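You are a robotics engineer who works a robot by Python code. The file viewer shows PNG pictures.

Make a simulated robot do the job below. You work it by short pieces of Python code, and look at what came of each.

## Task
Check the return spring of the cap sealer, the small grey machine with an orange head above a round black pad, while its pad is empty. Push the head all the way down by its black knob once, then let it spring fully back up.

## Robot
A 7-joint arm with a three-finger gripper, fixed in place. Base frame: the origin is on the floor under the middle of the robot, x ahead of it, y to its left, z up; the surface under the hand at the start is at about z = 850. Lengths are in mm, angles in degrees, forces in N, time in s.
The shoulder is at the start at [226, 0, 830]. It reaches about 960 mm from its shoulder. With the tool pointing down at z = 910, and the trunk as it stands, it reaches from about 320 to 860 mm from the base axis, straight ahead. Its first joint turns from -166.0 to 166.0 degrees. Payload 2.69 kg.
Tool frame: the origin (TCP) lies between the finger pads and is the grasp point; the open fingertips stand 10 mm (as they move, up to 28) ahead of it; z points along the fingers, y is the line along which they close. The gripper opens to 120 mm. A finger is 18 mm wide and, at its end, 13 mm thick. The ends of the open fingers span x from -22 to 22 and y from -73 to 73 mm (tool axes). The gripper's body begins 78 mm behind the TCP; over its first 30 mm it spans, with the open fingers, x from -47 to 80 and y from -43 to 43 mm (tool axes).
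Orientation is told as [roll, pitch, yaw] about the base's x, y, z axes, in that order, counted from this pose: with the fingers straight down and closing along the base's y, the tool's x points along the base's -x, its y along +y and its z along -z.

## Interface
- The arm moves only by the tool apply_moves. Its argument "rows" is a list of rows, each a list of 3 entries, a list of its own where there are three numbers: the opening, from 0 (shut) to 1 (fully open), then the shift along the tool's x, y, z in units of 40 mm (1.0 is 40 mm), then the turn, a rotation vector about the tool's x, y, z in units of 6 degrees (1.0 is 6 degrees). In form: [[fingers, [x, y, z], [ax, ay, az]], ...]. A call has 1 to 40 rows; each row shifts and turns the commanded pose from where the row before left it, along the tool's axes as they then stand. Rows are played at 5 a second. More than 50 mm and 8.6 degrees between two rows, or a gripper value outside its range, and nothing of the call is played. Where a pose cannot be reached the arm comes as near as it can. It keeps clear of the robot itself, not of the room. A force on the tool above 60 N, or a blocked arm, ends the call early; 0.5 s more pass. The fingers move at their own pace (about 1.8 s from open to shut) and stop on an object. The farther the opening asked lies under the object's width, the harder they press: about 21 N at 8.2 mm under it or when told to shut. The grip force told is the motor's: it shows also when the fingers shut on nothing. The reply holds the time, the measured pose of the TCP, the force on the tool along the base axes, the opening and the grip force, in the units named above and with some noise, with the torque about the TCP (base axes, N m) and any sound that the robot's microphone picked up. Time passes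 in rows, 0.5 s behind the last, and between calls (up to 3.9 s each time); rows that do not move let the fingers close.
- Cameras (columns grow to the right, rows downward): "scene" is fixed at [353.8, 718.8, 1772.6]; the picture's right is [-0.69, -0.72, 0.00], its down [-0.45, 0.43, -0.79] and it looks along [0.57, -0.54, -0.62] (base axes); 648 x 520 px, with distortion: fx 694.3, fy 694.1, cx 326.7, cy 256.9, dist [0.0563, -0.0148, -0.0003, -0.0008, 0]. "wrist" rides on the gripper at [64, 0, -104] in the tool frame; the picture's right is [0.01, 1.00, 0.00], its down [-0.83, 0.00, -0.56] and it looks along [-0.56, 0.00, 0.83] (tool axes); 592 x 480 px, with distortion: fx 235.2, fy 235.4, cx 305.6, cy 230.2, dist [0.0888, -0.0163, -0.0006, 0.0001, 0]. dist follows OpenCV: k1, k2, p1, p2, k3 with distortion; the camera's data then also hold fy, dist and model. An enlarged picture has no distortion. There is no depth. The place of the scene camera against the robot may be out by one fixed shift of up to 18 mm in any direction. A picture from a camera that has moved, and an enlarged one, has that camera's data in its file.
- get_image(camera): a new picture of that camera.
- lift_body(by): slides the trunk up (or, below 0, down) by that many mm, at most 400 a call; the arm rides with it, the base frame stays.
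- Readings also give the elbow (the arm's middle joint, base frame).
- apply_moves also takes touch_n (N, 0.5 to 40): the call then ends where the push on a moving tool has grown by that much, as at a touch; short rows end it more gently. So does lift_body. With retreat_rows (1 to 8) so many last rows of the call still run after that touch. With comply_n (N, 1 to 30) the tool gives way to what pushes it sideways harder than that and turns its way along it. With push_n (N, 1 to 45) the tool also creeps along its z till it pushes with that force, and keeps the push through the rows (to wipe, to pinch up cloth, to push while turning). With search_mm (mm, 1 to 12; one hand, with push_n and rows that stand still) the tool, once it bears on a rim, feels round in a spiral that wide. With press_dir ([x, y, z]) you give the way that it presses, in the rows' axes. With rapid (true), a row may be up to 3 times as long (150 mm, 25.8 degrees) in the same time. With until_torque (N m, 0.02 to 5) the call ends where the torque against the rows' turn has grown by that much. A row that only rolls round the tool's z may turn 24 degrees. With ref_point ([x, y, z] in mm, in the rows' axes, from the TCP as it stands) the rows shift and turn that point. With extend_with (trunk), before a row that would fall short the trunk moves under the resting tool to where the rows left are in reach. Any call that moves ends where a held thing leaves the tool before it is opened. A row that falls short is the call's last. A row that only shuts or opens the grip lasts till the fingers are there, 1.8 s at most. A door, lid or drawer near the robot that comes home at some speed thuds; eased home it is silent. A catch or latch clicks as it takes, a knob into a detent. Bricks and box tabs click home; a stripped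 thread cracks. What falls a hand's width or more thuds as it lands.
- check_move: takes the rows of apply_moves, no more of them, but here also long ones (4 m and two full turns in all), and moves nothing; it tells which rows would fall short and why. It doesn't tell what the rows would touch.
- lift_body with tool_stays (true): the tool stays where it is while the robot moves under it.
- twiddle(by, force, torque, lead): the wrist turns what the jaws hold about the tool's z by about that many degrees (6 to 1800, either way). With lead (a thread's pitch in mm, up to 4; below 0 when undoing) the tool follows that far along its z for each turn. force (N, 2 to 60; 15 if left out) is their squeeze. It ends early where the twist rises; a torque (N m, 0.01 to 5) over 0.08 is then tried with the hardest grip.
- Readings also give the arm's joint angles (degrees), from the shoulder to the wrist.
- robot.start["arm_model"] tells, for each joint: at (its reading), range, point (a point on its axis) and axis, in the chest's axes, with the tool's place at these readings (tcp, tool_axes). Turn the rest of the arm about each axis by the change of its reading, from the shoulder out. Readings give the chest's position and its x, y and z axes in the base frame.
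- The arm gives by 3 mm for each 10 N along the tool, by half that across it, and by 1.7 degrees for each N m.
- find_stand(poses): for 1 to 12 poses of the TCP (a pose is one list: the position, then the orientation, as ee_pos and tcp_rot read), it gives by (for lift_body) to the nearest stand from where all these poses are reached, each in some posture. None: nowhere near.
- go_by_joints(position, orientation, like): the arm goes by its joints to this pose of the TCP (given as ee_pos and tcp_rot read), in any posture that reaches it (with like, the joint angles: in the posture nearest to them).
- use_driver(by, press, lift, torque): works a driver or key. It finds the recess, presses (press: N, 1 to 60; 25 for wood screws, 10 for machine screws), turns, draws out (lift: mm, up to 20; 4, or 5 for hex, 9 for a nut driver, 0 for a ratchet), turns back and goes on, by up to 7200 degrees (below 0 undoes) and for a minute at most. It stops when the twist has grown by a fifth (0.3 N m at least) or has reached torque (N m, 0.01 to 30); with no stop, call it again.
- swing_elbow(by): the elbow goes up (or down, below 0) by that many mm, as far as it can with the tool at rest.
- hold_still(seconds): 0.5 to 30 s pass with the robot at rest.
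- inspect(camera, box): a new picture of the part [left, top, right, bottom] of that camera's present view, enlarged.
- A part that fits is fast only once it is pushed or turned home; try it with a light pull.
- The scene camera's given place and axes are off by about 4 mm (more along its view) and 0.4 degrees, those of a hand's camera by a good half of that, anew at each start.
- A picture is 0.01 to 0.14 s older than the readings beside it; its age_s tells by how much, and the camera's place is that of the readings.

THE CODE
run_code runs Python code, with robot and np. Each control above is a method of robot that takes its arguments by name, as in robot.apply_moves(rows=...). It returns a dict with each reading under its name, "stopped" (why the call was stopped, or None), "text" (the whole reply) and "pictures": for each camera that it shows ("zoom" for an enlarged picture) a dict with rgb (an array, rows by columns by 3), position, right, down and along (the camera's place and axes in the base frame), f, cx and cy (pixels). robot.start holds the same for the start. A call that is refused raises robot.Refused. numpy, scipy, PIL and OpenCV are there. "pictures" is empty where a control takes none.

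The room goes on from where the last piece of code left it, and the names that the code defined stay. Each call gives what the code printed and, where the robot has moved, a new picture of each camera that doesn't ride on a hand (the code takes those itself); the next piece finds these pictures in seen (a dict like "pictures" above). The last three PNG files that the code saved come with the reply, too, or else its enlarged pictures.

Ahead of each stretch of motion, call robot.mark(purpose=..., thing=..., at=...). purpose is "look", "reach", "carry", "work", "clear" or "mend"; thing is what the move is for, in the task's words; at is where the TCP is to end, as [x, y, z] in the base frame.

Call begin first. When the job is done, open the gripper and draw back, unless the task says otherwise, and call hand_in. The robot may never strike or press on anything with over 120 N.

Request:
begin()

```text
The code runs in /workdir/runs/start0.
t: 0.0
ee_pos: [751.4, -4.1, 959.0]
tcp_rot: [0.0, 0.1, 0.0]
wrist_force: [-0.1, -0.2, 0.7]
torque: [0.03, 0.02, -0.01]
width: 119.9
grasp_force: 0.0
joint angles: [40.4, 121.6, -73.7, 66.8, -64.6, 115.2, -143.2]
elbow: [477.8, -169.5, 1028.6]
trunk travel left (down, up): [-407.0, 206.0]
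chest position: [126.5, -0.5, 830.2]
chest axes: [[1.0, 0.0, 0.0], [0.0, 1.0, 0.0], [0.0, 0.0, 1.0]]
at 0 s; pictures: scene
```

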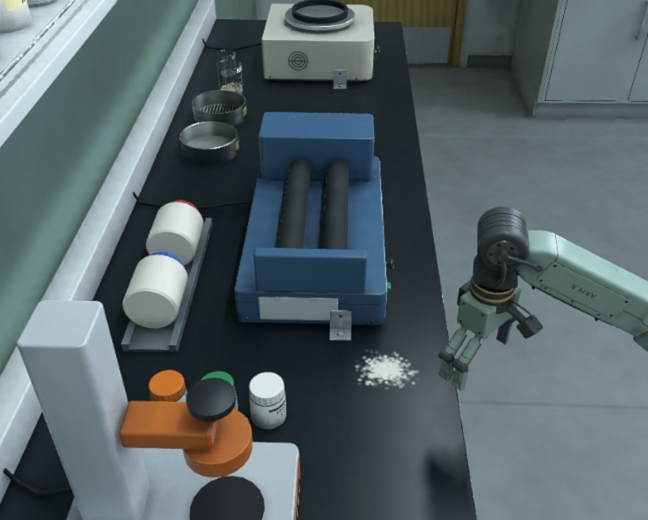

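```python
from PIL import Image
print({k:v for k,v in robot.start.items() if k not in('pictures',)})
w=robot.get_image(camera='wrist'); print(w['text']); W0=w['pictures']['wrist']
print({k:v for k,v in W0.items() if k!='rgb'})
Image.fromarray(W0['rgb']).resize((1184,960)).save('w0.png')
S0=robot.start['pictures']['scene'];print({k:v for k,v in S0.items() if k!='rgb'})
z=robot.inspect(camera='scene',box=[0,280,330,520]); Z0=z['pictures']['zoom'];print({k:v for k,v in Z0.items() if k!='rgb'},Z0['rgb'].shape)
Image.fromarray(Z0['rgb']).save('z0.png')
```

```text
{'stopped': None, 'text': 't: 0.0\nee_pos: [751.4, -4.1, 959.0]\ntcp_rot: [0.0, 0.1, 0.0]\nwrist_force: [-0.1, -0.2, 0.7]\ntorque: [0.03, 0.02, -0.01]\nwidth: 119.9\ngrasp_force: 0.0\njoint angles: [40.4, 121.6, -73.7, 66.8, -64.6, 115.2, -143.2]\nelbow: [477.8, -169.5, 1028.6]\ntrunk travel left (down, up): [-407.0, 206.0]\nchest position: [126.5, -0.5, 830.2]\nchest axes: [[1.0, 0.0, 0.0], [0.0, 1.0, 0.0], [0.0, 0.0, 1.0]]', 't': 0.0, 'ee_pos': [751.4, -4.1, 959.0], 'tcp_rot': [0.0, 0.1, 0.0], 'wrist_force': [-0.1, -0.2, 0.7], 'torque': [0.03, 0.02, -0.01], 'width': 119.9, 'grasp_force': 0.0, 'joint angles': [40.4, 121.6, -73.7, 66.8, -64.6, 115.2, -143.2], 'elbow': [477.8, -169.5, 1028.6], 'trunk travel left (down, up)': [-407.0, 206.0], 'chest position': [126.5, -0.5, 830.2], 'chest axes': [[1.0, 0.0, 0.0], [0.0, 1.0, 0.0], [0.0, 0.0, 1.0]], 'arm_model': {'at': [40.39, 121.63, -73.73, 66.84, -64.57, 115.16, -143.16], 'range': [[-164.0, 164.0], [-66.0, 124.0], [-147.0, 147.0], [2.0, 147.0], [-164.0, 164.0], [-115.0, 115.0], [-172.0, 172.0]], 'point': [[100.0, 0.0, 100.0], [100.0, 0.0, 0.0], [170.0, -59.6, 56.6], [351.5, -169.5, 197.2], [448.8, -136.3, 259.9], [626.1, -3.4, 364.1], [626.1, -3.4, 294.1]], 'axis':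 [[0.0, 0.0, -1.0], [-0.648, -0.7617, 0.0], [0.6485, -0.5517, 0.5244], [-0.565, 0.1128, 0.8174], [0.7241, 0.5428, 0.4255], [-0.5999, 0.8001, 0.0003], [0.0002, 0.0005, -1.0]], 'slides': [False, False, False, False, False, False, False], 'tcp': [626.1, -3.3, 128.7], 'tool_axes': [[-1.0, -0.0004, -0.0002], [-0.0004, 1.0, 0.0005], [0.0002, 0.0005, -1.0]]}}
taken
{'position': array([ 686.8,   -3.9, 1063.5]), 'right': array([-4.9e-03,  1.0e+00,  6.0e-04]), 'down': array([0.8315, 0.0037, 0.5554]), 'along': array([ 0.5553,  0.0032, -0.8315]), 'f': 235.2, 'cx': 305.6, 'cy': 230.2, 'fy': 235.4, 'dist': array([ 0.0888, -0.0163, -0.0006,  0.0001,  0.    ]), 'model': 'radial', 'age_s': 0.036}
{'position': array([ 353.8,  718.8, 1772.6]), 'right': array([-0.6901, -0.7237,  0.    ]), 'down': array([-0.4462,  0.4255, -0.7873]), 'along': array([ 0.5698, -0.5433, -0.6166]), 'f': 694.3, 'cx': 326.7, 'cy': 256.9, 'fy': 694.1, 'dist': array([ 0.0563, -0.0148, -0.0003, -0.0008,  0.    ]), 'model': 'radial', 'age_s': 0.05}
{'position': array([ 353.8,  718.8, 1772.6]), 'right': array([-0.6901, -0.7237,  0.    ]), 'down': array([-0.4462,  0.4255, -0.7873]), 'along': array([ 0.5698, -0.5433, -0.6166]), 'f': 1380.4, 'cx': 641.3, 'cy': -2.9, 'age_s': 0.05} (520, 648, 3)
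at 0 s; pictures: w0.png, z0.png
```

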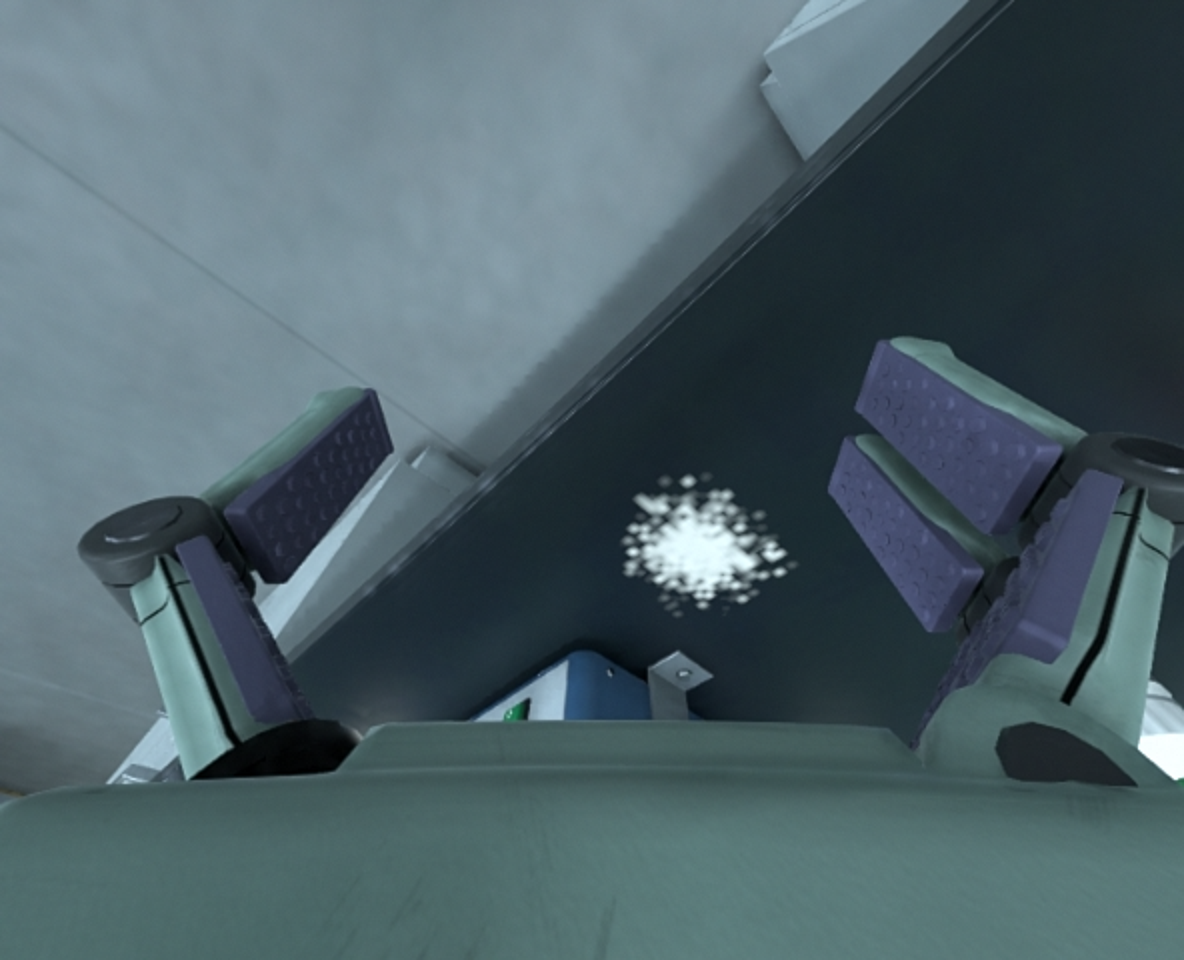

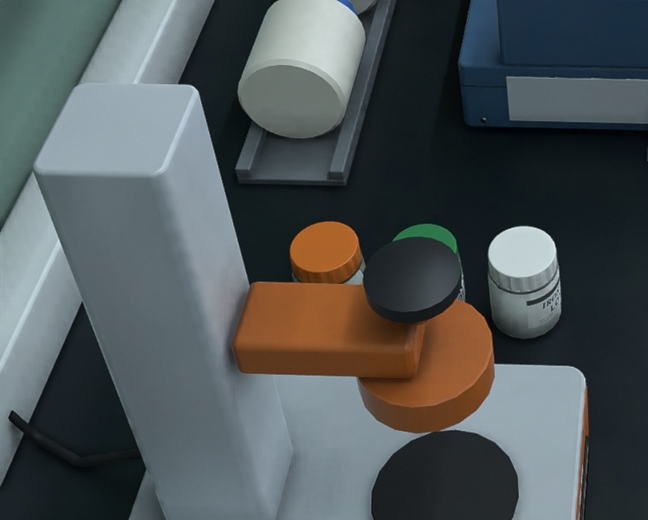

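```python
import cv2
def ray(P,u,v):
    if 'dist' in P and P.get('dist') is not None:
        K=np.array([[P['f'],0,P['cx']],[0,P.get('fy',P['f']),P['cy']],[0,0,1]])
        x,y=cv2.undistortPoints(np.array([[[u,v]]],float),K,np.array(P['dist']))[0,0]
    else: x,y=(u-P['cx'])/P['f'],(v-P['cy'])/P['f']
    d=P['right']*x+P['down']*y+P['along']; return np.array(P['position']),d/np.linalg.norm(d)
def atz(P,u,v,z):
    o,d=ray(P,u,v); return o+d*(z-o[2])/d[2]
def proj(P,X):
    d=np.array(X,float)-P['position']; x,y,z=d@P['right'],d@P['down'],d@P['along']; x=x/z;y=y/z
    if 'dist' in P:
        k1,k2,p1,p2,k3=P['dist']; r=x*x+y*y; s=1+k1*r+k2*r*r
        x,y=x*s+2*p1*x*y+p2*(r+2*x*x), y*s+p1*(r+2*y*y)+2*p2*x*y
    return np.stack([P['cx']+P['f']*x,P['cy']+P.get('fy',P['f'])*y],-1)
np.set_printoptions(precision=1,suppress=True)
Z1=robot.inspect(camera='scene',box=[140,360,340,520])['pictures']['zoom']
Image.fromarray(Z1['rgb']).resize((1296,1040),Image.LANCZOS).save('z1.png')
for z in (850,880,900,920,940): print('pad',z,atz(Z0,445,492,z))
for z in (1000,1030,1060,1090,1120,1150): print('knob',z,atz(Z0,412,274,z), np.linalg.norm(atz(Z0,363,278,z)-atz(Z0,461,272,z)))
print(atz(S0,405,25,850),atz(S0,473,515,850))
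print(atz(S0,268,419,850))
```

```text
pad 850 [875.2 423.4 850. ]
pad 880 [858.2 433.  880. ]
pad 900 [846.9 439.4 900. ]
pad 920 [835.6 445.8 920. ]
pad 940 [824.3 452.2 940. ]
knob 1000 [ 947.2  381.9 1000. ] 70.25634576357862
knob 1030 [ 924.2  395.  1030. ] 67.5282971318062
knob 1060 [ 901.2  408.1 1060. ] 64.80024850003393
knob 1090 [ 878.1  421.2 1090. ] 62.0721998682615
knob 1120 [ 855.1  434.2 1120. ] 59.34415123648903
knob 1150 [ 832.   447.3 1150. ] 56.616102604716616
[ 2016.8 -1269.1   850. ] [619.5 171.7 850. ]
[958.3 276.7 850. ]
at 0 s; pictures: z1.png
```

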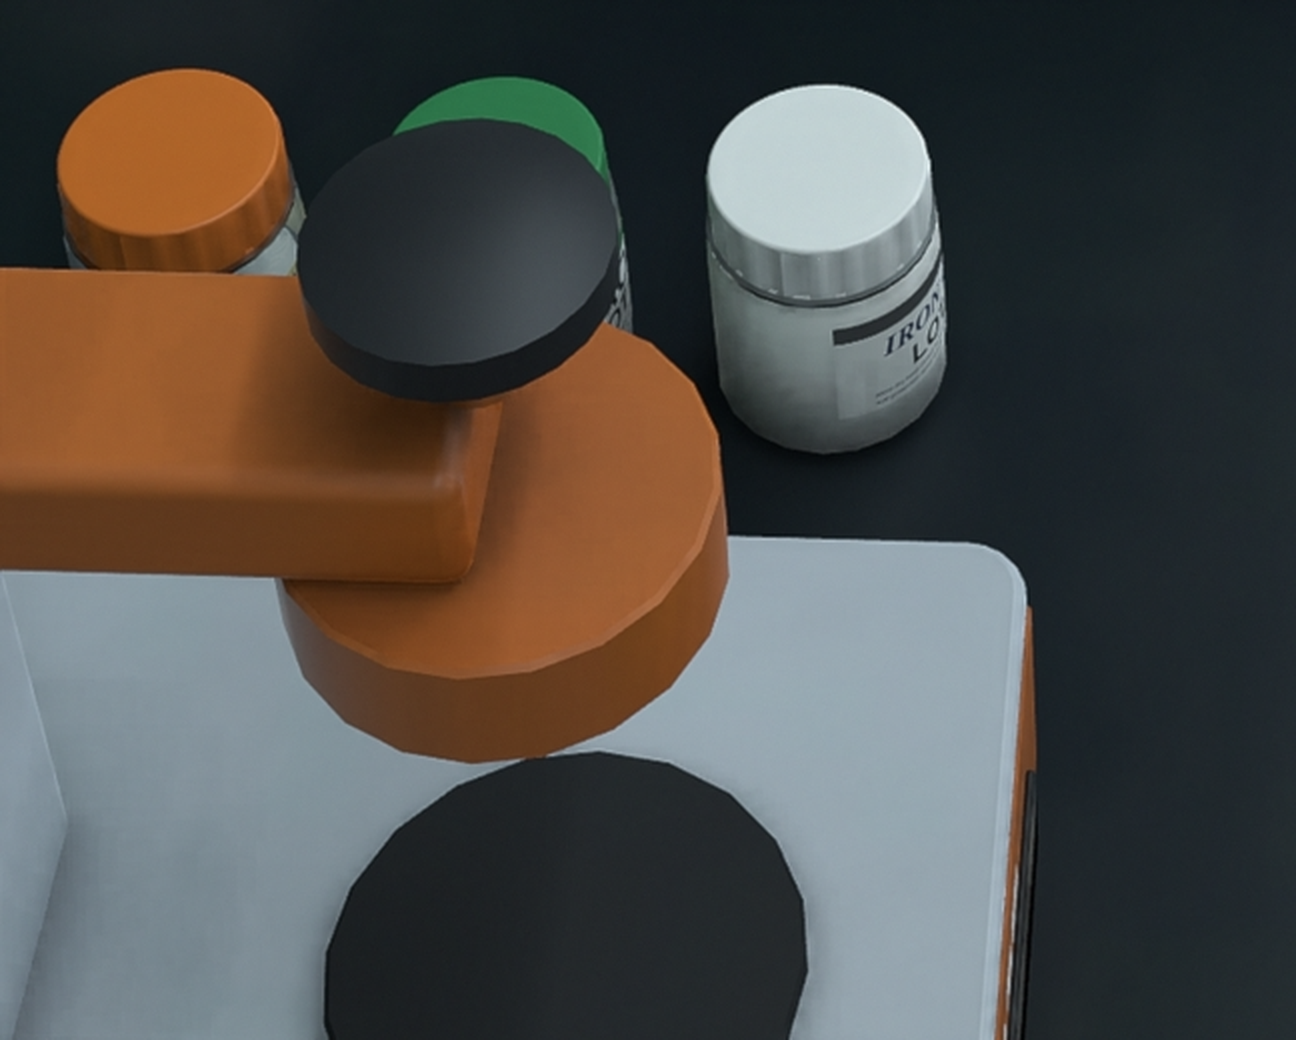

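```python
from scipy.spatial.transform import Rotation as Rot, Slerp
R0=np.diag([-1.,1,-1])
def RR(rpy): return Rot.from_euler('xyz',rpy,degrees=True).as_matrix()@R0
b=atz(Z0,292,450,900);print('col foot',b)
for z in (1150,1200,1230,1260): print(z,atz(Z0,197,88,z),atz(Z0,162,175,z))
for t in (25,30,35,40,45,50):
    poses=[[[845,437,z],[0,-t,38]] for z in (1220,1165,1100,1030)]
    try:
        r=robot.find_stand(poses=[p[0]+p[1] for p in poses]); print(t,r['text'])
    except robot.Refused as e: print(t,e)
```

```text
col foot [950.3 498.8 900. ]
1150 [1064.   455.8 1150. ] [1005.7  513.2 1150. ]
1200 [1007.   476.9 1200. ] [ 953.4  529.7 1200. ]
1230 [ 972.8  489.6 1230. ] [ 922.   539.6 1230. ]
1260 [ 938.6  502.3 1260. ] [ 890.6  549.5 1260. ]
25 by: None
30 by: None
35 by: None
40 by: None
45 by: None
50 by: 200.0
at 0 s; pictures: scene
```

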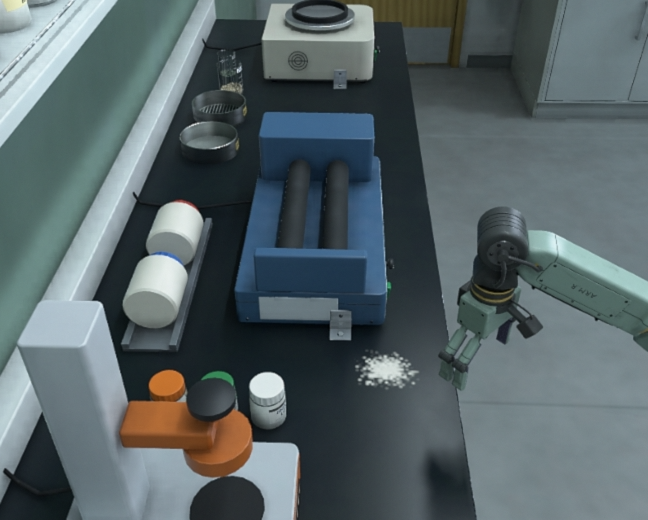

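```python
AM=robot.start['arm_model']
def fk(q,chest=(126.5,-0.5,830.2),allp=False):
    R=np.eye(3);p=np.zeros(3);pts=[]
    for i in range(7):
        a=np.array(AM['axis'][i]);a=a/np.linalg.norm(a);c=np.array(AM['point'][i])
        Ri=Rot.from_rotvec(a*np.radians(q[i]-AM['at'][i])).as_matrix()
        pts.append(R@c+p+chest)
        p=R@(c-Ri@c)+p;R=R@Ri
    T=R@np.array(AM['tcp'])+p+chest; A=R@np.array(AM['tool_axes']).T
    return (T,A,pts) if allp else (T,A)
for q4 in (2,10,20,30,40,66.8):
    q=list(AM['at']);q[3]=q4;_,_,pts=fk(q,allp=True);print(q4,np.linalg.norm(pts[5]-pts[1]))
K=np.array([847,439,1131.])
for t in (30,35,40,45,50,55,60):
    R=RR([0,-t,36]); tcp=K-R@np.array([18,0,26])
    wr=tcp-R[:,2]*235.4
    out=[]
    for zs in ((25,0,-50,-110),(0,-110)):
        r=robot.find_stand(poses=[list(tcp+[0,0,dz])+[0,-t,36] for dz in zs]); out.append(r['text'])
    print(t,tcp,np.linalg.norm(wr+[0,0,25]-[226.5,0,1030]),out)
```

```text
2 721.1710809121694
10 723.4535453554688
20 721.3504990139149
30 713.7575398222373
40 700.7324547849865
66.8 639.9315673350665
30 [ 849.1  440.5 1162.5] 739.3305341179146 ['by: None', 'by: None']
35 [ 846.9  438.9 1162.6] 716.4760656780719 ['by: None', 'by: None']
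40 [ 844.6  437.3 1162.5] 693.6856195110789 ['by: None', 'by: 200.0']
45 [ 842.4  435.7 1162.1] 671.147962802407 ['by: 200.0', 'by: 200.0']
50 [ 840.2  434.1 1161.5] 649.0697988523442 ['by: 200.0', 'by: 200.0']
55 [ 838.1  432.5 1160.7] 627.676365574972 ['by: 200.0', 'by: 200.0']
60 [ 836.1  431.1 1159.6] 607.2112583288772 ['by: 200.0', 'by: 200.0']
at 0 s; pictures: scene
```

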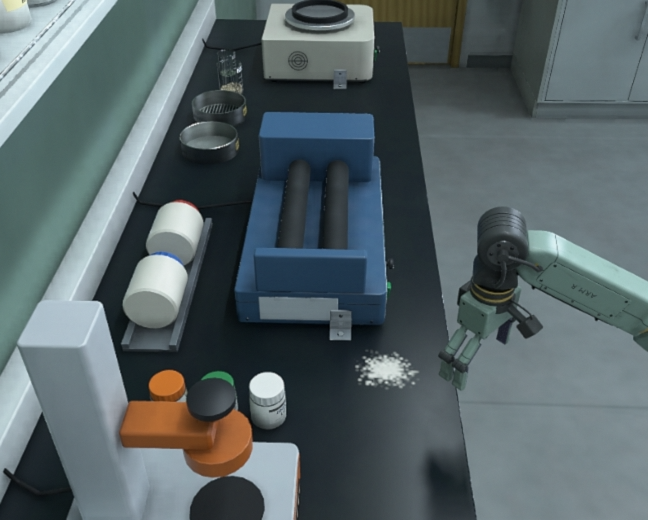

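```python
def plan(p0,Ra,p1,Rb,g0,g1,step=30,ang=5,n=None,ease=True):
    p0=np.array(p0,float);p1=np.array(p1,float)
    rv=Rot.from_matrix(Ra.T@Rb).as_rotvec()
    if n is None: n=max(1,int(np.ceil(max(np.linalg.norm(p1-p0)/step,np.degrees(np.linalg.norm(rv))/ang))))
    s=np.linspace(0,1,n+1)
    if ease and n>3: s=0.4*s+0.6*(3*s**2-2*s**3)
    rows=[];p=p0;R=Ra
    for k in range(1,n+1):
        pn=p0+(p1-p0)*s[k];Rn=Ra@Rot.from_rotvec(rv*s[k]).as_matrix()
        rows.append([float(g0+(g1-g0)*min(1,k/max(1,n*0.8))),list(map(float,R.T@(pn-p)/40)),list(map(float,np.degrees(Rot.from_matrix(R.T@Rn).as_rotvec())/6))])
        p,R=pn,Rn
    return rows
robot.mark(purpose='reach',thing='black knob of the cap sealer',at=[842,436,1180])
r=robot.lift_body(by=200);print(r['text'])
RP=RR([0,-46,36])
rows=plan(r['ee_pos'],RR(r['tcp_rot']),[808,310,1192],RP,1,0,step=28)
rows2=plan([808,310,1192],RP,[842,436,1185],RP,0,0)+plan([842,436,1185],RP,[842,436,1040],RP,0,0)
print(len(rows),robot.check_move(rows=rows+rows2)['text'])
```

```text
t: 3.0
ee_pos: [751.9, -3.7, 1158.9]
tcp_rot: [0.0, 0.1, 0.0]
wrist_force: [-0.5, 0.8, -0.4]
torque: [-0.01, -0.05, -0.01]
width: 119.9
grasp_force: 0.0
joint angles: [40.4, 121.5, -73.6, 66.9, -64.7, 115.2, -143.1]
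elbow: [478.7, -167.6, 1224.2]
trunk travel left (down, up): [-607.0, 6.0]
chest position: [126.5, -0.4, 1028.7]
chest axes: [[1.0, 0.0, 0.0], [0.0, 1.0, 0.0], [0.0, 0.0, 1.0]]
12 every row is in reach
at 3 s; pictures: scene
```

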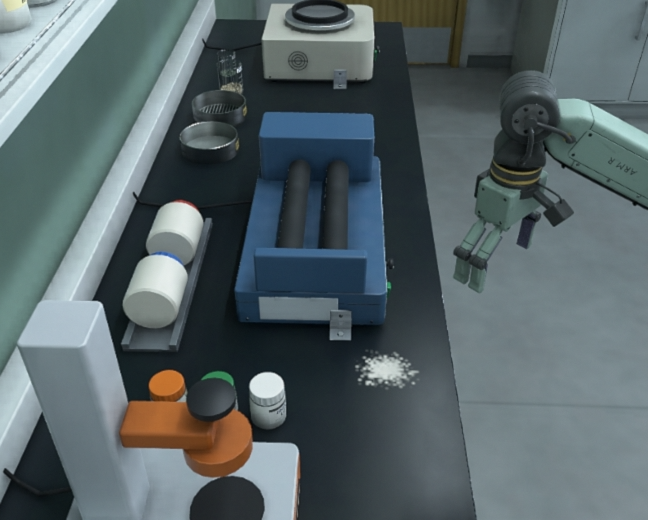

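```python
robot.mark(purpose='reach',thing='black knob of the cap sealer',at=[808,310,1192])
r=robot.apply_moves(rows=rows);print(r['text'])
W1=robot.get_image(camera='wrist')['pictures']['wrist']
Image.fromarray(W1['rgb']).resize((1184,960),Image.LANCZOS).save('w1.png')
print(proj(W1,K)*2)
```

```text
t: 6.1
ee_pos: [810.1, 311.1, 1191.6]
tcp_rot: [0.1, -46.0, 36.0]
wrist_force: [-0.2, 0.5, 0.3]
torque: [-0.01, 0.0, 0.0]
width: 0.1
grasp_force: 17.0
joint angles: [19.1, 111.4, -63.4, 81.6, -96.1, 79.1, -147.5]
elbow: [546.8, -75.4, 1174.4]
joints allow a turn about the tool's z of: [340.0, -20.0]
trunk travel left (down, up): [-607.0, 6.0]
chest position: [126.5, -0.3, 1028.9]
chest axes: [[1.0, 0.0, 0.0], [0.0, 1.0, -0.0002], [0.0, 0.0002, 1.0]]
[772.9 366.5]
at 6 s; pictures: scene, w1.png
```

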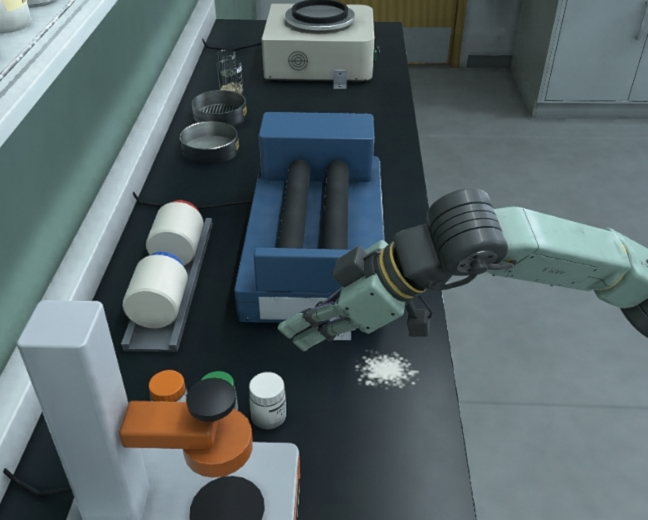

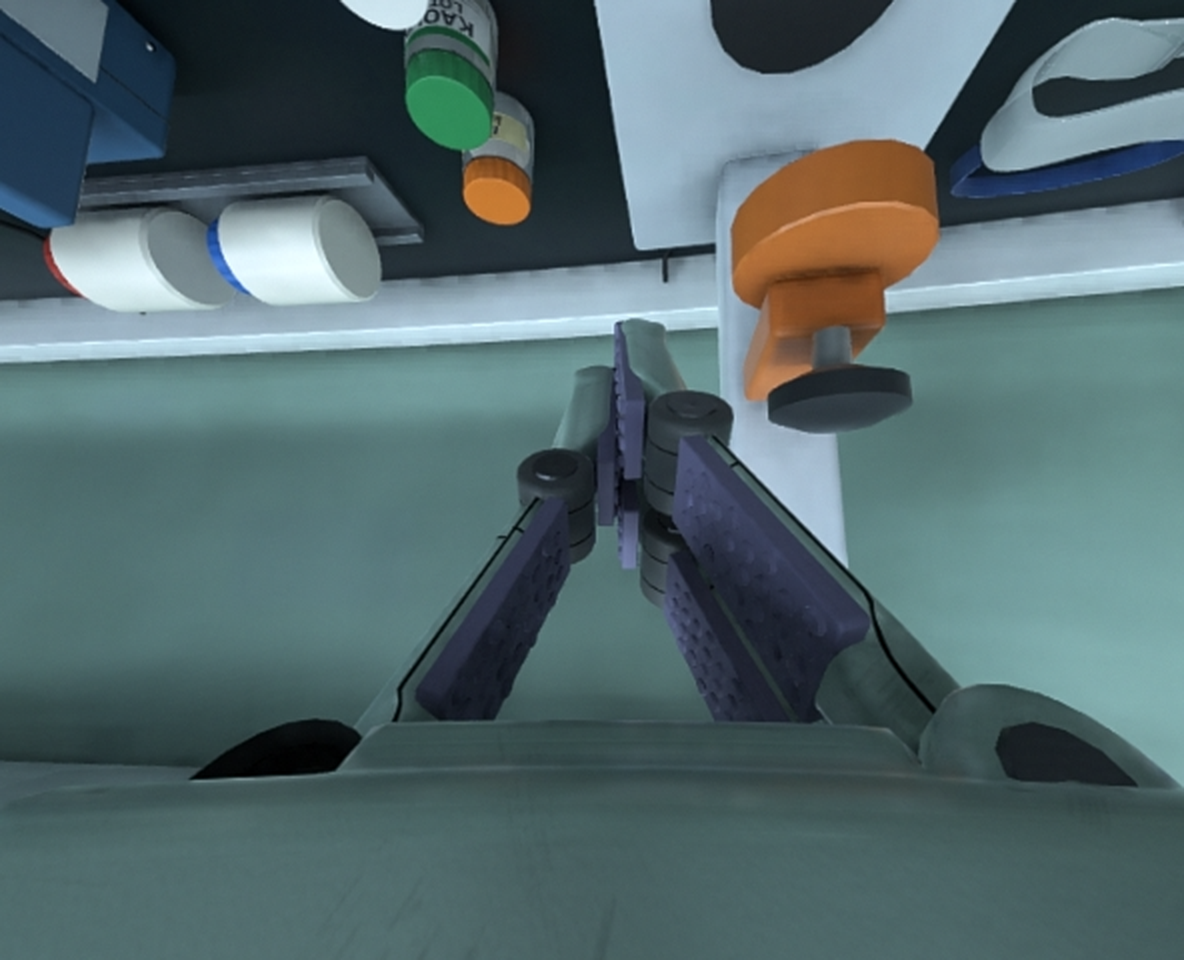

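```python
def tri(*obs):
    A=np.zeros((3,3));b=np.zeros(3);rs=[]
    for P,u,v in obs:
        o,d=ray(P,u,v);M=np.eye(3)-np.outer(d,d);A+=M;b+=M@o;rs.append((o,d))
    X=np.linalg.solve(A,b);return X,[o+d*((X-o)@d) for o,d in rs]
print('knob',tri((Z1,458/2,241/2),(W1,841/2,408/2)))
print('green',tri((Z1,497/2,152/2),(W1,448/2,112/2)))
print('orange',tri((Z1,170/2,152/2),(W1,497/2,199/2)))
print('tray corner',tri((Z0,346,185),(W1,366/2,157/2)))
print('head top',tri((Z1,495/2,495/2),(W1,836/2,257/2)))
WZ=robot.inspect(camera='wrist',box=[280,60,490,230])['pictures']['zoom']
Image.fromarray(WZ['rgb']).resize((1184,960),Image.LANCZOS).save('wz.png')
Z2=robot.inspect(camera='scene',box=[260,270,385,370])['pictures']['zoom']
im=cv2.resize(Z2['rgb'],(1296,1040),interpolation=cv2.INTER_CUBIC)
Rn=RR(r['tcp_rot']);p=np.array(r['ee_pos'])
for q in ([0,0,0],[22,0,28],[22,13,28],[-22,13,28],[-22,0,28]):
    u=proj(Z2,p+Rn@q)*2;cv2.circle(im,tuple(int(a) for a in u),4,(255,0,0),-1)
Image.fromarray(im).save('z2.png')
```

```text
knob (array([ 823.6,  451.5, 1157.6]), [array([ 825.2,  451.1, 1159. ]), array([ 822. ,  452. , 1156.2])])
green (array([1023.3,  323.7,  919.2]), [array([1024.8,  323.2,  920.6]), array([1021.8,  324.1,  917.8])])
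orange (array([1079. ,  382.7,  920.2]), [array([1080.1,  382.2,  921.4]), array([1077.8,  383.2,  919.1])])
tray corner (array([1192.9,  296.5,  847.1]), [array([1193.2,  296.3,  847.5]), array([1192.6,  296.6,  846.8])])
head top (array([ 822.7,  451.3, 1085.1]), [array([ 826. ,  451.1, 1087.5]), array([ 819.4,  451.4, 1082.8])])
at 6 s; pictures: wz.png, z2.png
```

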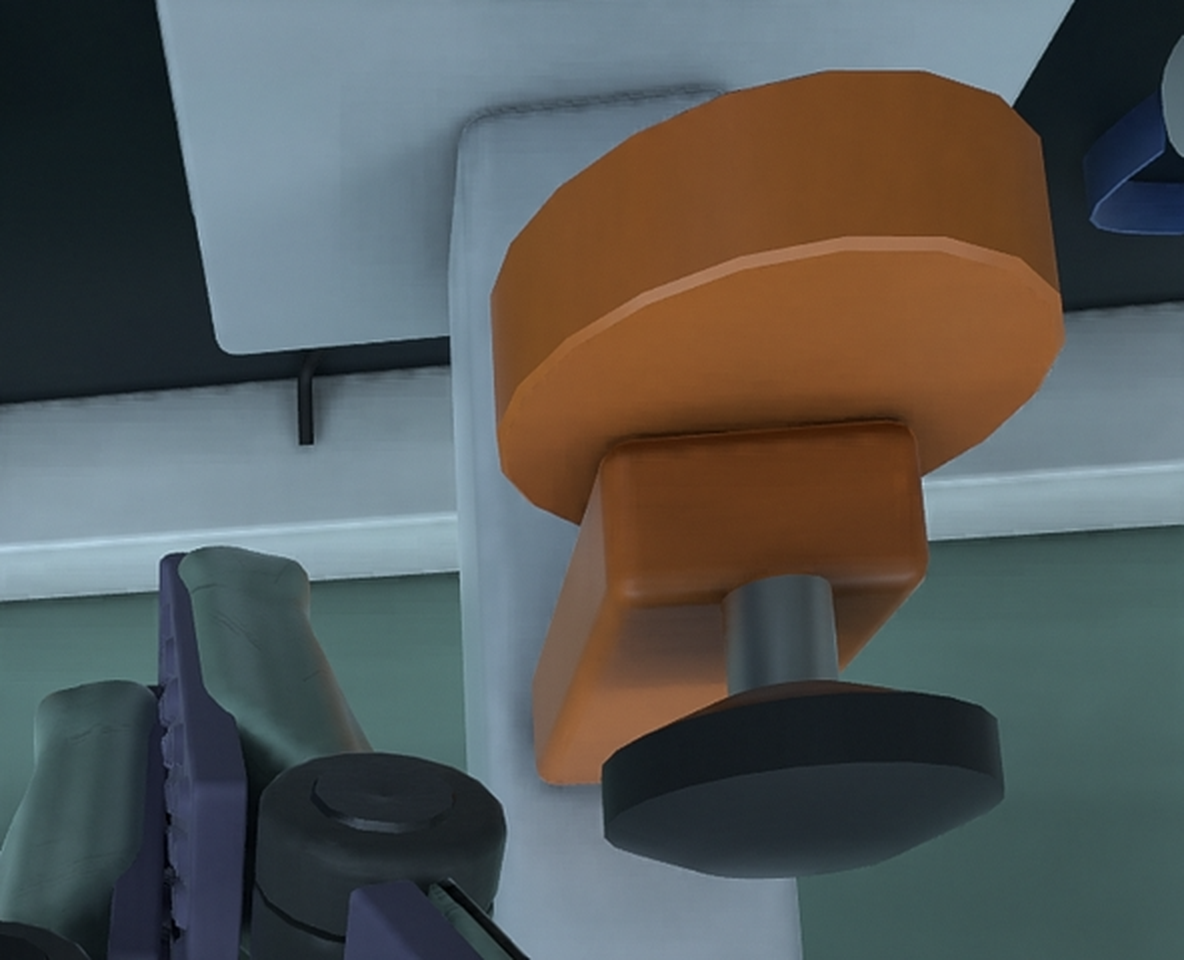

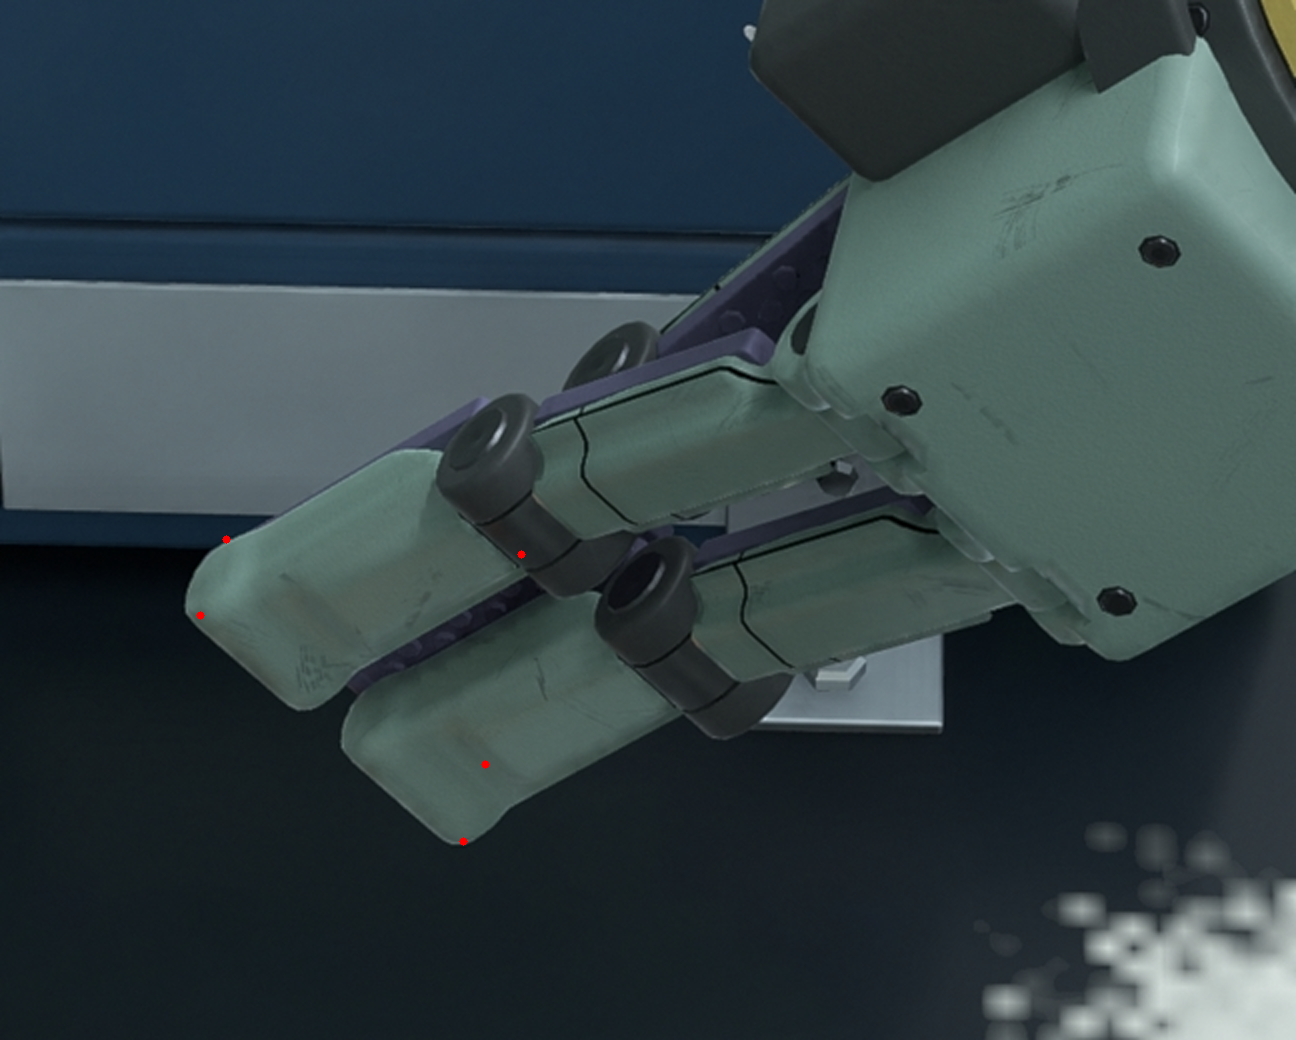

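```python
K=np.array([824,451.5,1162.]); TIP=np.array([21,6,27.])
C=K-RP@TIP; print(C)
A=C+[0,0,20]
def path_rows(pts,p0,R,g=0.):
    rows=[];p=np.array(p0,float)
    for q in pts:
        rows.append([g,list(map(float,R.T@(q-p)/40)),[0,0,0]]);p=q
    return rows
p0=np.array(r['ee_pos'])
s=np.linspace(0,1,8)[1:];s=0.4*s+0.6*(3*s**2-2*s**3)
pts=[np.r_[p0[:2]+(A-p0)[:2]*a, p0[2]+(A-p0)[2]*(1-(1-a)**2.5)] for a in s]
rows=path_rows(pts,p0,RP)
ck=robot.check_move(rows=rows+plan(A,RP,A-[0,0,140],RP,0,0))['text'];print(ck)
if 'every row' in ck:
    robot.mark(purpose='reach',thing='black knob of the cap sealer',at=list(map(float,A)))
    r=robot.apply_moves(rows=rows);print(r['text'])
    def look(n):
        W=robot.get_image(camera='wrist')['pictures']['wrist']
        Image.fromarray(W['rgb']).resize((1184,960),Image.LANCZOS).save(f'w{n}.png')
        Z=robot.inspect(camera='scene',box=[90,320,340,520])['pictures']['zoom']
        Image.fromarray(Z['rgb']).resize((1296,1040),Image.LANCZOS).save(f'z{n}.png')
        return W,Z
    W3,Z3=look(3)
```

```text
[ 823.6  443.8 1195.9]
every row is in reach
t: 8.0
ee_pos: [820.7, 441.8, 1217.0]
tcp_rot: [0.1, -46.0, 35.8]
wrist_force: [0.4, 0.6, 0.5]
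torque: [-0.03, -0.02, 0.01]
width: 0.1
grasp_force: 17.5
joint angles: [-6.2, 114.7, -68.8, 55.4, -103.0, 80.4, -151.4]
elbow: [544.3, 69.2, 1192.7]
joints allow a turn about the tool's z of: [340.0, -20.0]
trunk travel left (down, up): [-607.0, 6.0]
chest position: [126.6, -0.5, 1028.7]
chest axes: [[1.0, 0.0, -0.0001], [0.0, 1.0, 0.0001], [0.0001, -0.0001, 1.0]]
at 8 s; pictures: scene, w3.png, z3.png
```

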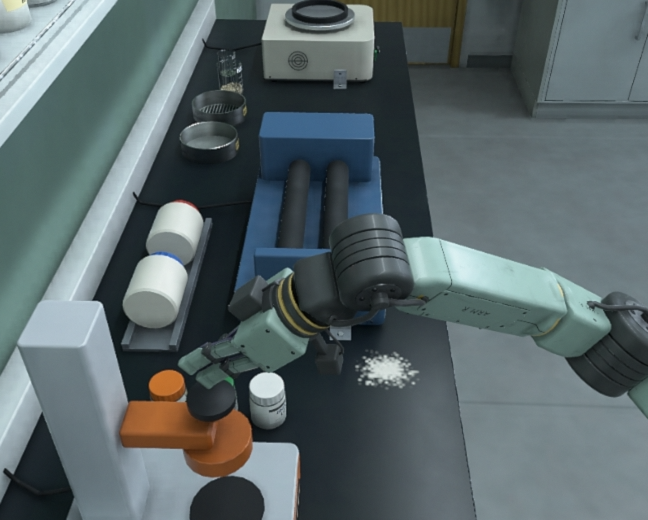

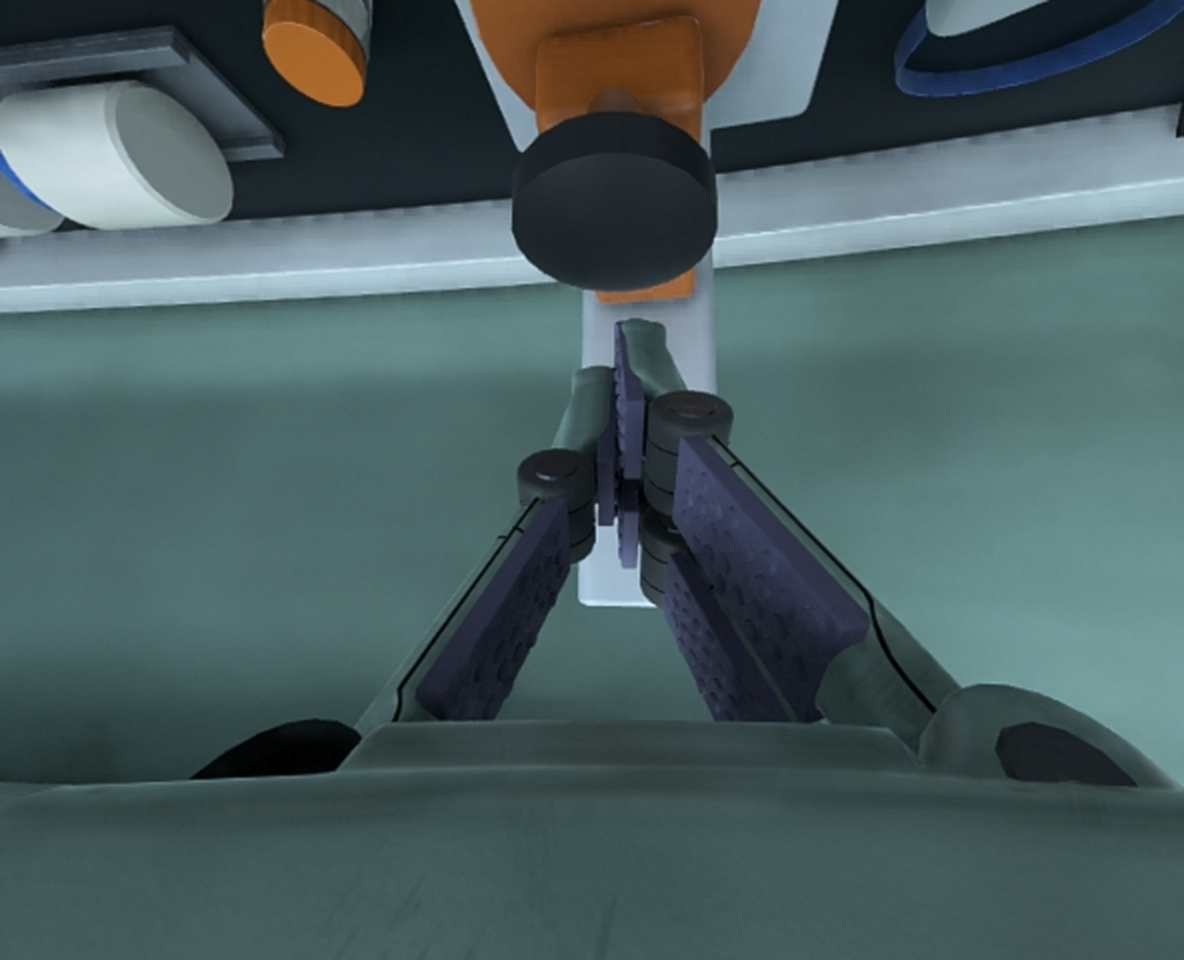

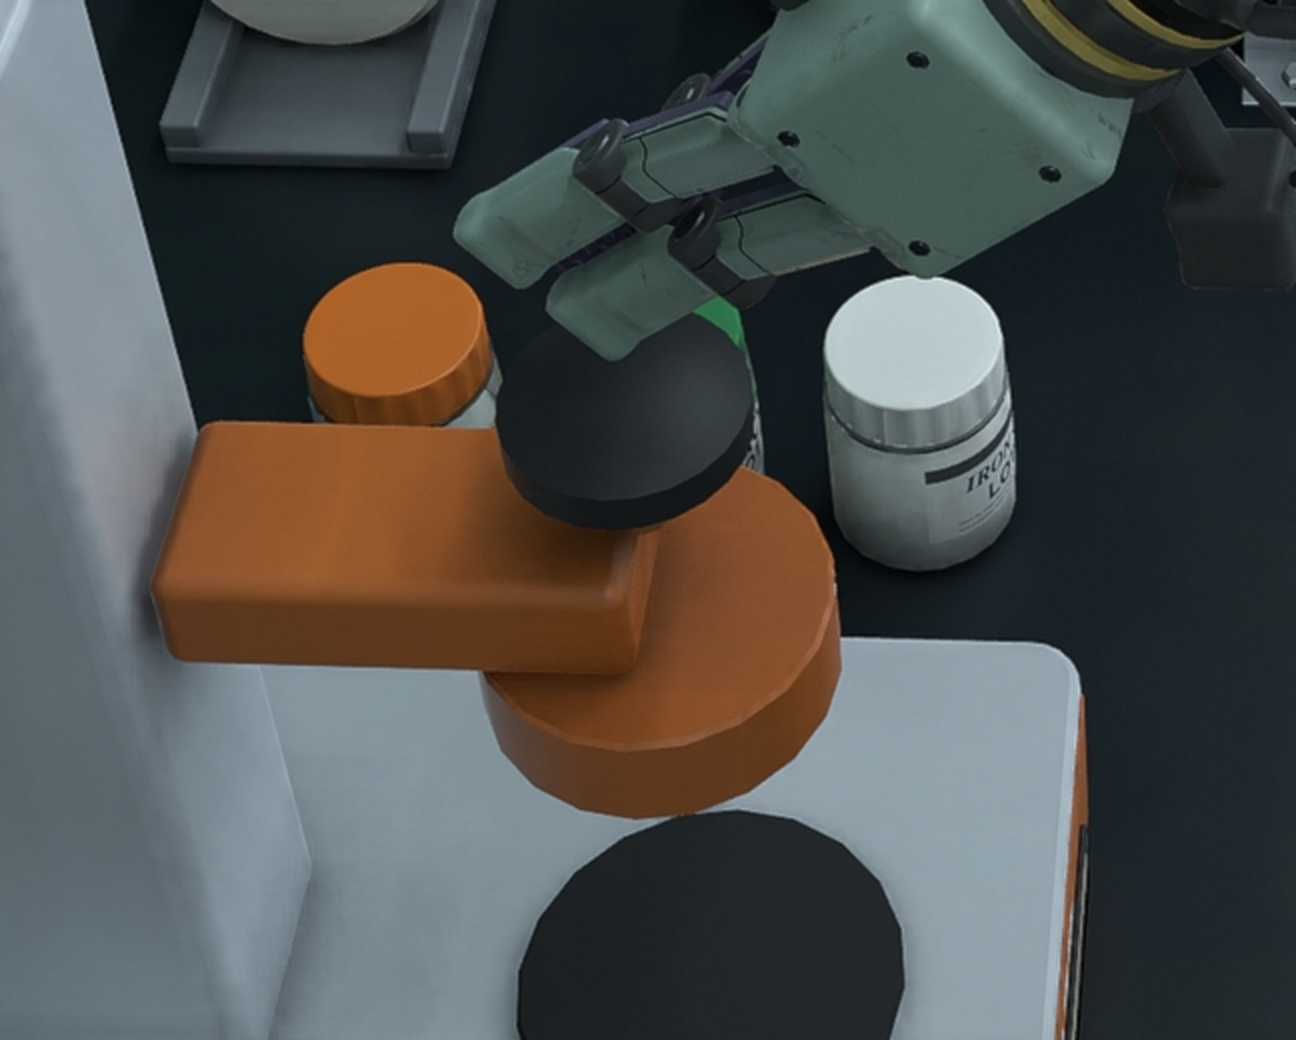

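```python
from scipy.optimize import least_squares
# rim (upper edge) points in three views
obs=[(Z1,np.array([[298,252],[313,305],[360,348],[440,366],[540,345],[600,290],[617,230],[590,160],[480,119],[380,143]])/2),
     (W3,np.array([[512,215],[530,182],[570,160],[615,152],[665,159],[700,181],[718,215],[700,255],[530,260]])/2),
     (WZ,np.array([[605,835],[660,800],[760,770],[860,762],[950,770],[1003,793]])/2)]
th=np.linspace(0,2*np.pi,1500)
def res(x,obs):
    c=np.c_[x[0]+x[3]*np.cos(th),x[1]+x[3]*np.sin(th),np.full_like(th,x[2])]
    out=[]
    for P,uv in obs:
        pr=proj(P,c);sc=np.linalg.norm(x[:3]-P['position'])/P['f']
        out+=list(np.linalg.norm(pr[None]-uv[:,None],axis=2).min(1)*sc)
    return np.array(out)
for o in (obs,obs[1:]):
    f=least_squares(res,[824,451,1157,28],args=(o,),diff_step=1e-4);print(f.x,np.abs(f.fun).max())
Rn=RR(r['tcp_rot']);p=np.array(r['ee_pos'])
print('tip',p+Rn@TIP,proj(W3,p+Rn@TIP)*2)
print('pad',[atz(Z1,566/2,965/2,z) for z in (930,940,950)])
print('head bottom',[atz(Z1,505/2,585/2,z) for z in (1040,1050,1060)])
```

```text
[ 826.2  446.7 1155.5   29.6] 5.1718483675051745
[ 818.2  438.9 1160.8   26.9] 0.9452234623781669
tip [ 821.1  449.5 1183.1] [639.2 329.4]
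pad [array([828.3, 450.2, 930. ]), array([822.7, 453.4, 940. ]), array([817. , 456.6, 950. ])]
head bottom [array([ 840.1,  444. , 1040. ]), array([ 833.5,  447.7, 1050. ]), array([ 826.8,  451.5, 1060. ])]
at 8 s; pictures: none, as the robot has not moved
```

```python
print(tri((Z1,458/2,241/2),(W3,615/2,217/2)))
print(tri((W1,841/2,408/2),(W3,615/2,217/2)))
print(tri((WZ,804/2,815/2),(W3,615/2,217/2)))
print(tri((WZ,804/2,815/2),(Z1,458/2,241/2)))
print({k:v for k,v in WZ.items() if k!='rgb'},WZ['rgb'].shape)
print({k:v for k,v in W3.items() if k!='rgb'})
ims=[]
for P,uv in obs:
    im=cv2.resize(P['rgb'],None,fx=2,fy=2,interpolation=cv2.INTER_CUBIC)
    for x,col in (([824,451.5,1158,28],(255,0,0)),([818.2,438.9,1160.8,26.9],(0,255,0))):
        c=np.c_[x[0]+x[3]*np.cos(th),x[1]+x[3]*np.sin(th),np.full_like(th,x[2])]
        cv2.polylines(im,[np.int32(proj(P,c)*2)],True,col,1)
    m=(uv.mean(0)*2).astype(int);im=np.pad(im,((300,300),(300,300),(0,0)))
    ims.append(im[m[1]+100:m[1]+500,m[0]+50:m[0]+550])
Image.fromarray(np.hstack(ims)).save('o.png')
```

```text
(array([ 831.6,  446.8, 1146.4]), [array([ 833.6,  446.4, 1148.1]), array([ 829.6,  447.3, 1144.6])])
(array([ 812.6,  434.4, 1161.2]), [array([ 812.8,  434.3, 1161.4]), array([ 812.3,  434.5, 1160.9])])
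(array([ 813. ,  434.4, 1161.3]), [array([ 813.6,  434.3, 1161.8]), array([ 812.5,  434.6, 1160.8])])
(array([ 824. ,  451.4, 1157.8]), [array([ 822.8,  451.7, 1156.7]), array([ 825.3,  451.1, 1158.9])])
{'position': array([ 712.3,  240.4, 1218.6]), 'right': array([-0.6,  0.8, -0. ]), 'down': array([0.1, 0.1, 1. ]), 'along': array([ 0.8,  0.6, -0.2]), 'f': 689.2, 'cx': 74.8, 'cy': 480.6, 'age_s': 0.035} (483, 592, 3)
{'position': array([ 724.9,  369.7, 1243.3]), 'right': array([-0.6,  0.8, -0. ]), 'down': array([0.1, 0.1, 1. ]), 'along': array([ 0.8,  0.6, -0.2]), 'f': 235.2, 'cx': 305.6, 'cy': 230.2, 'fy': 235.4, 'dist': array([ 0.1, -0. , -0. ,  0. ,  0. ]), 'model': 'radial', 'age_s': 0.026}
at 8 s; pictures: o.png
```

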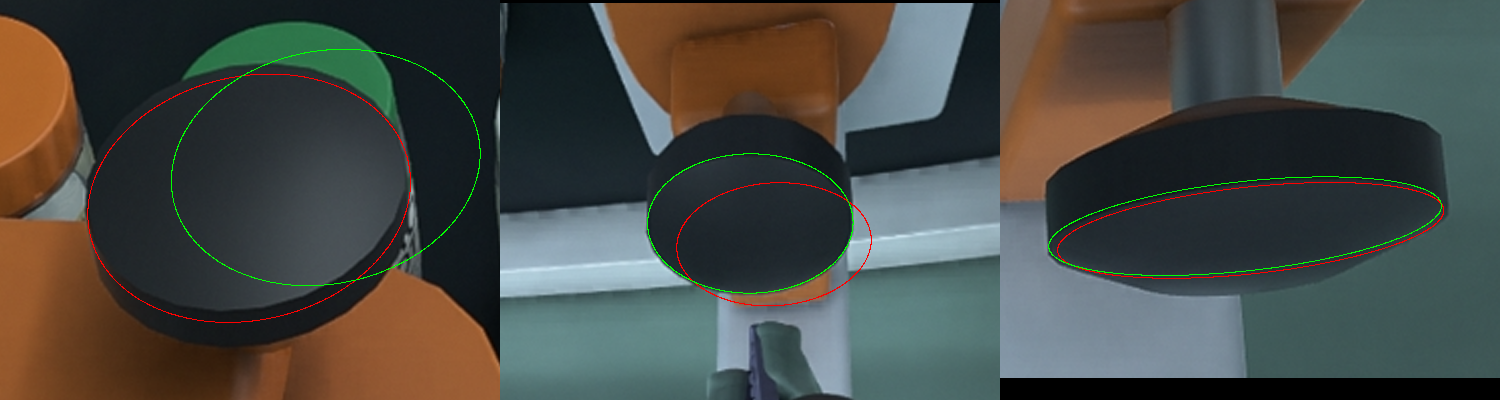

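```python
Rn=RR(r['tcp_rot']);p0=np.array(r['ee_pos'])
fw=np.array([np.cos(np.radians(36)),np.sin(np.radians(36)),0]);lf=RP[:,1]
d=2*fw-7*lf
pts=[p0+d*min(1,k/3)+[0,0,-5*k] for k in range(1,12)]
robot.mark(purpose='work',thing='black knob of the cap sealer',at=list(map(float,pts[-1])))
r=robot.apply_moves(rows=path_rows(pts,p0,RP),touch_n=30);print(r['text'])
W4,Z4=look(4)
```

```text
t: 10.6
ee_pos: [826.5, 438.7, 1165.4]
tcp_rot: [0.0, -46.3, 35.8]
wrist_force: [-0.6, -0.6, 4.4]
torque: [-0.01, 0.02, 0.04]
width: 0.1
grasp_force: 17.5
joint angles: [-1.6, 110.2, -70.5, 64.7, -104.8, 76.8, -146.6]
elbow: [559.3, 44.6, 1164.6]
joints allow a turn about the tool's z of: [340.0, -20.0]
trunk travel left (down, up): [-607.0, 6.0]
chest position: [126.2, -0.6, 1028.8]
chest axes: [[1.0, 0.0, 0.0004], [0.0, 1.0, 0.0003], [-0.0004, -0.0003, 1.0]]
at 11 s; pictures: scene, w4.png, z4.png
```

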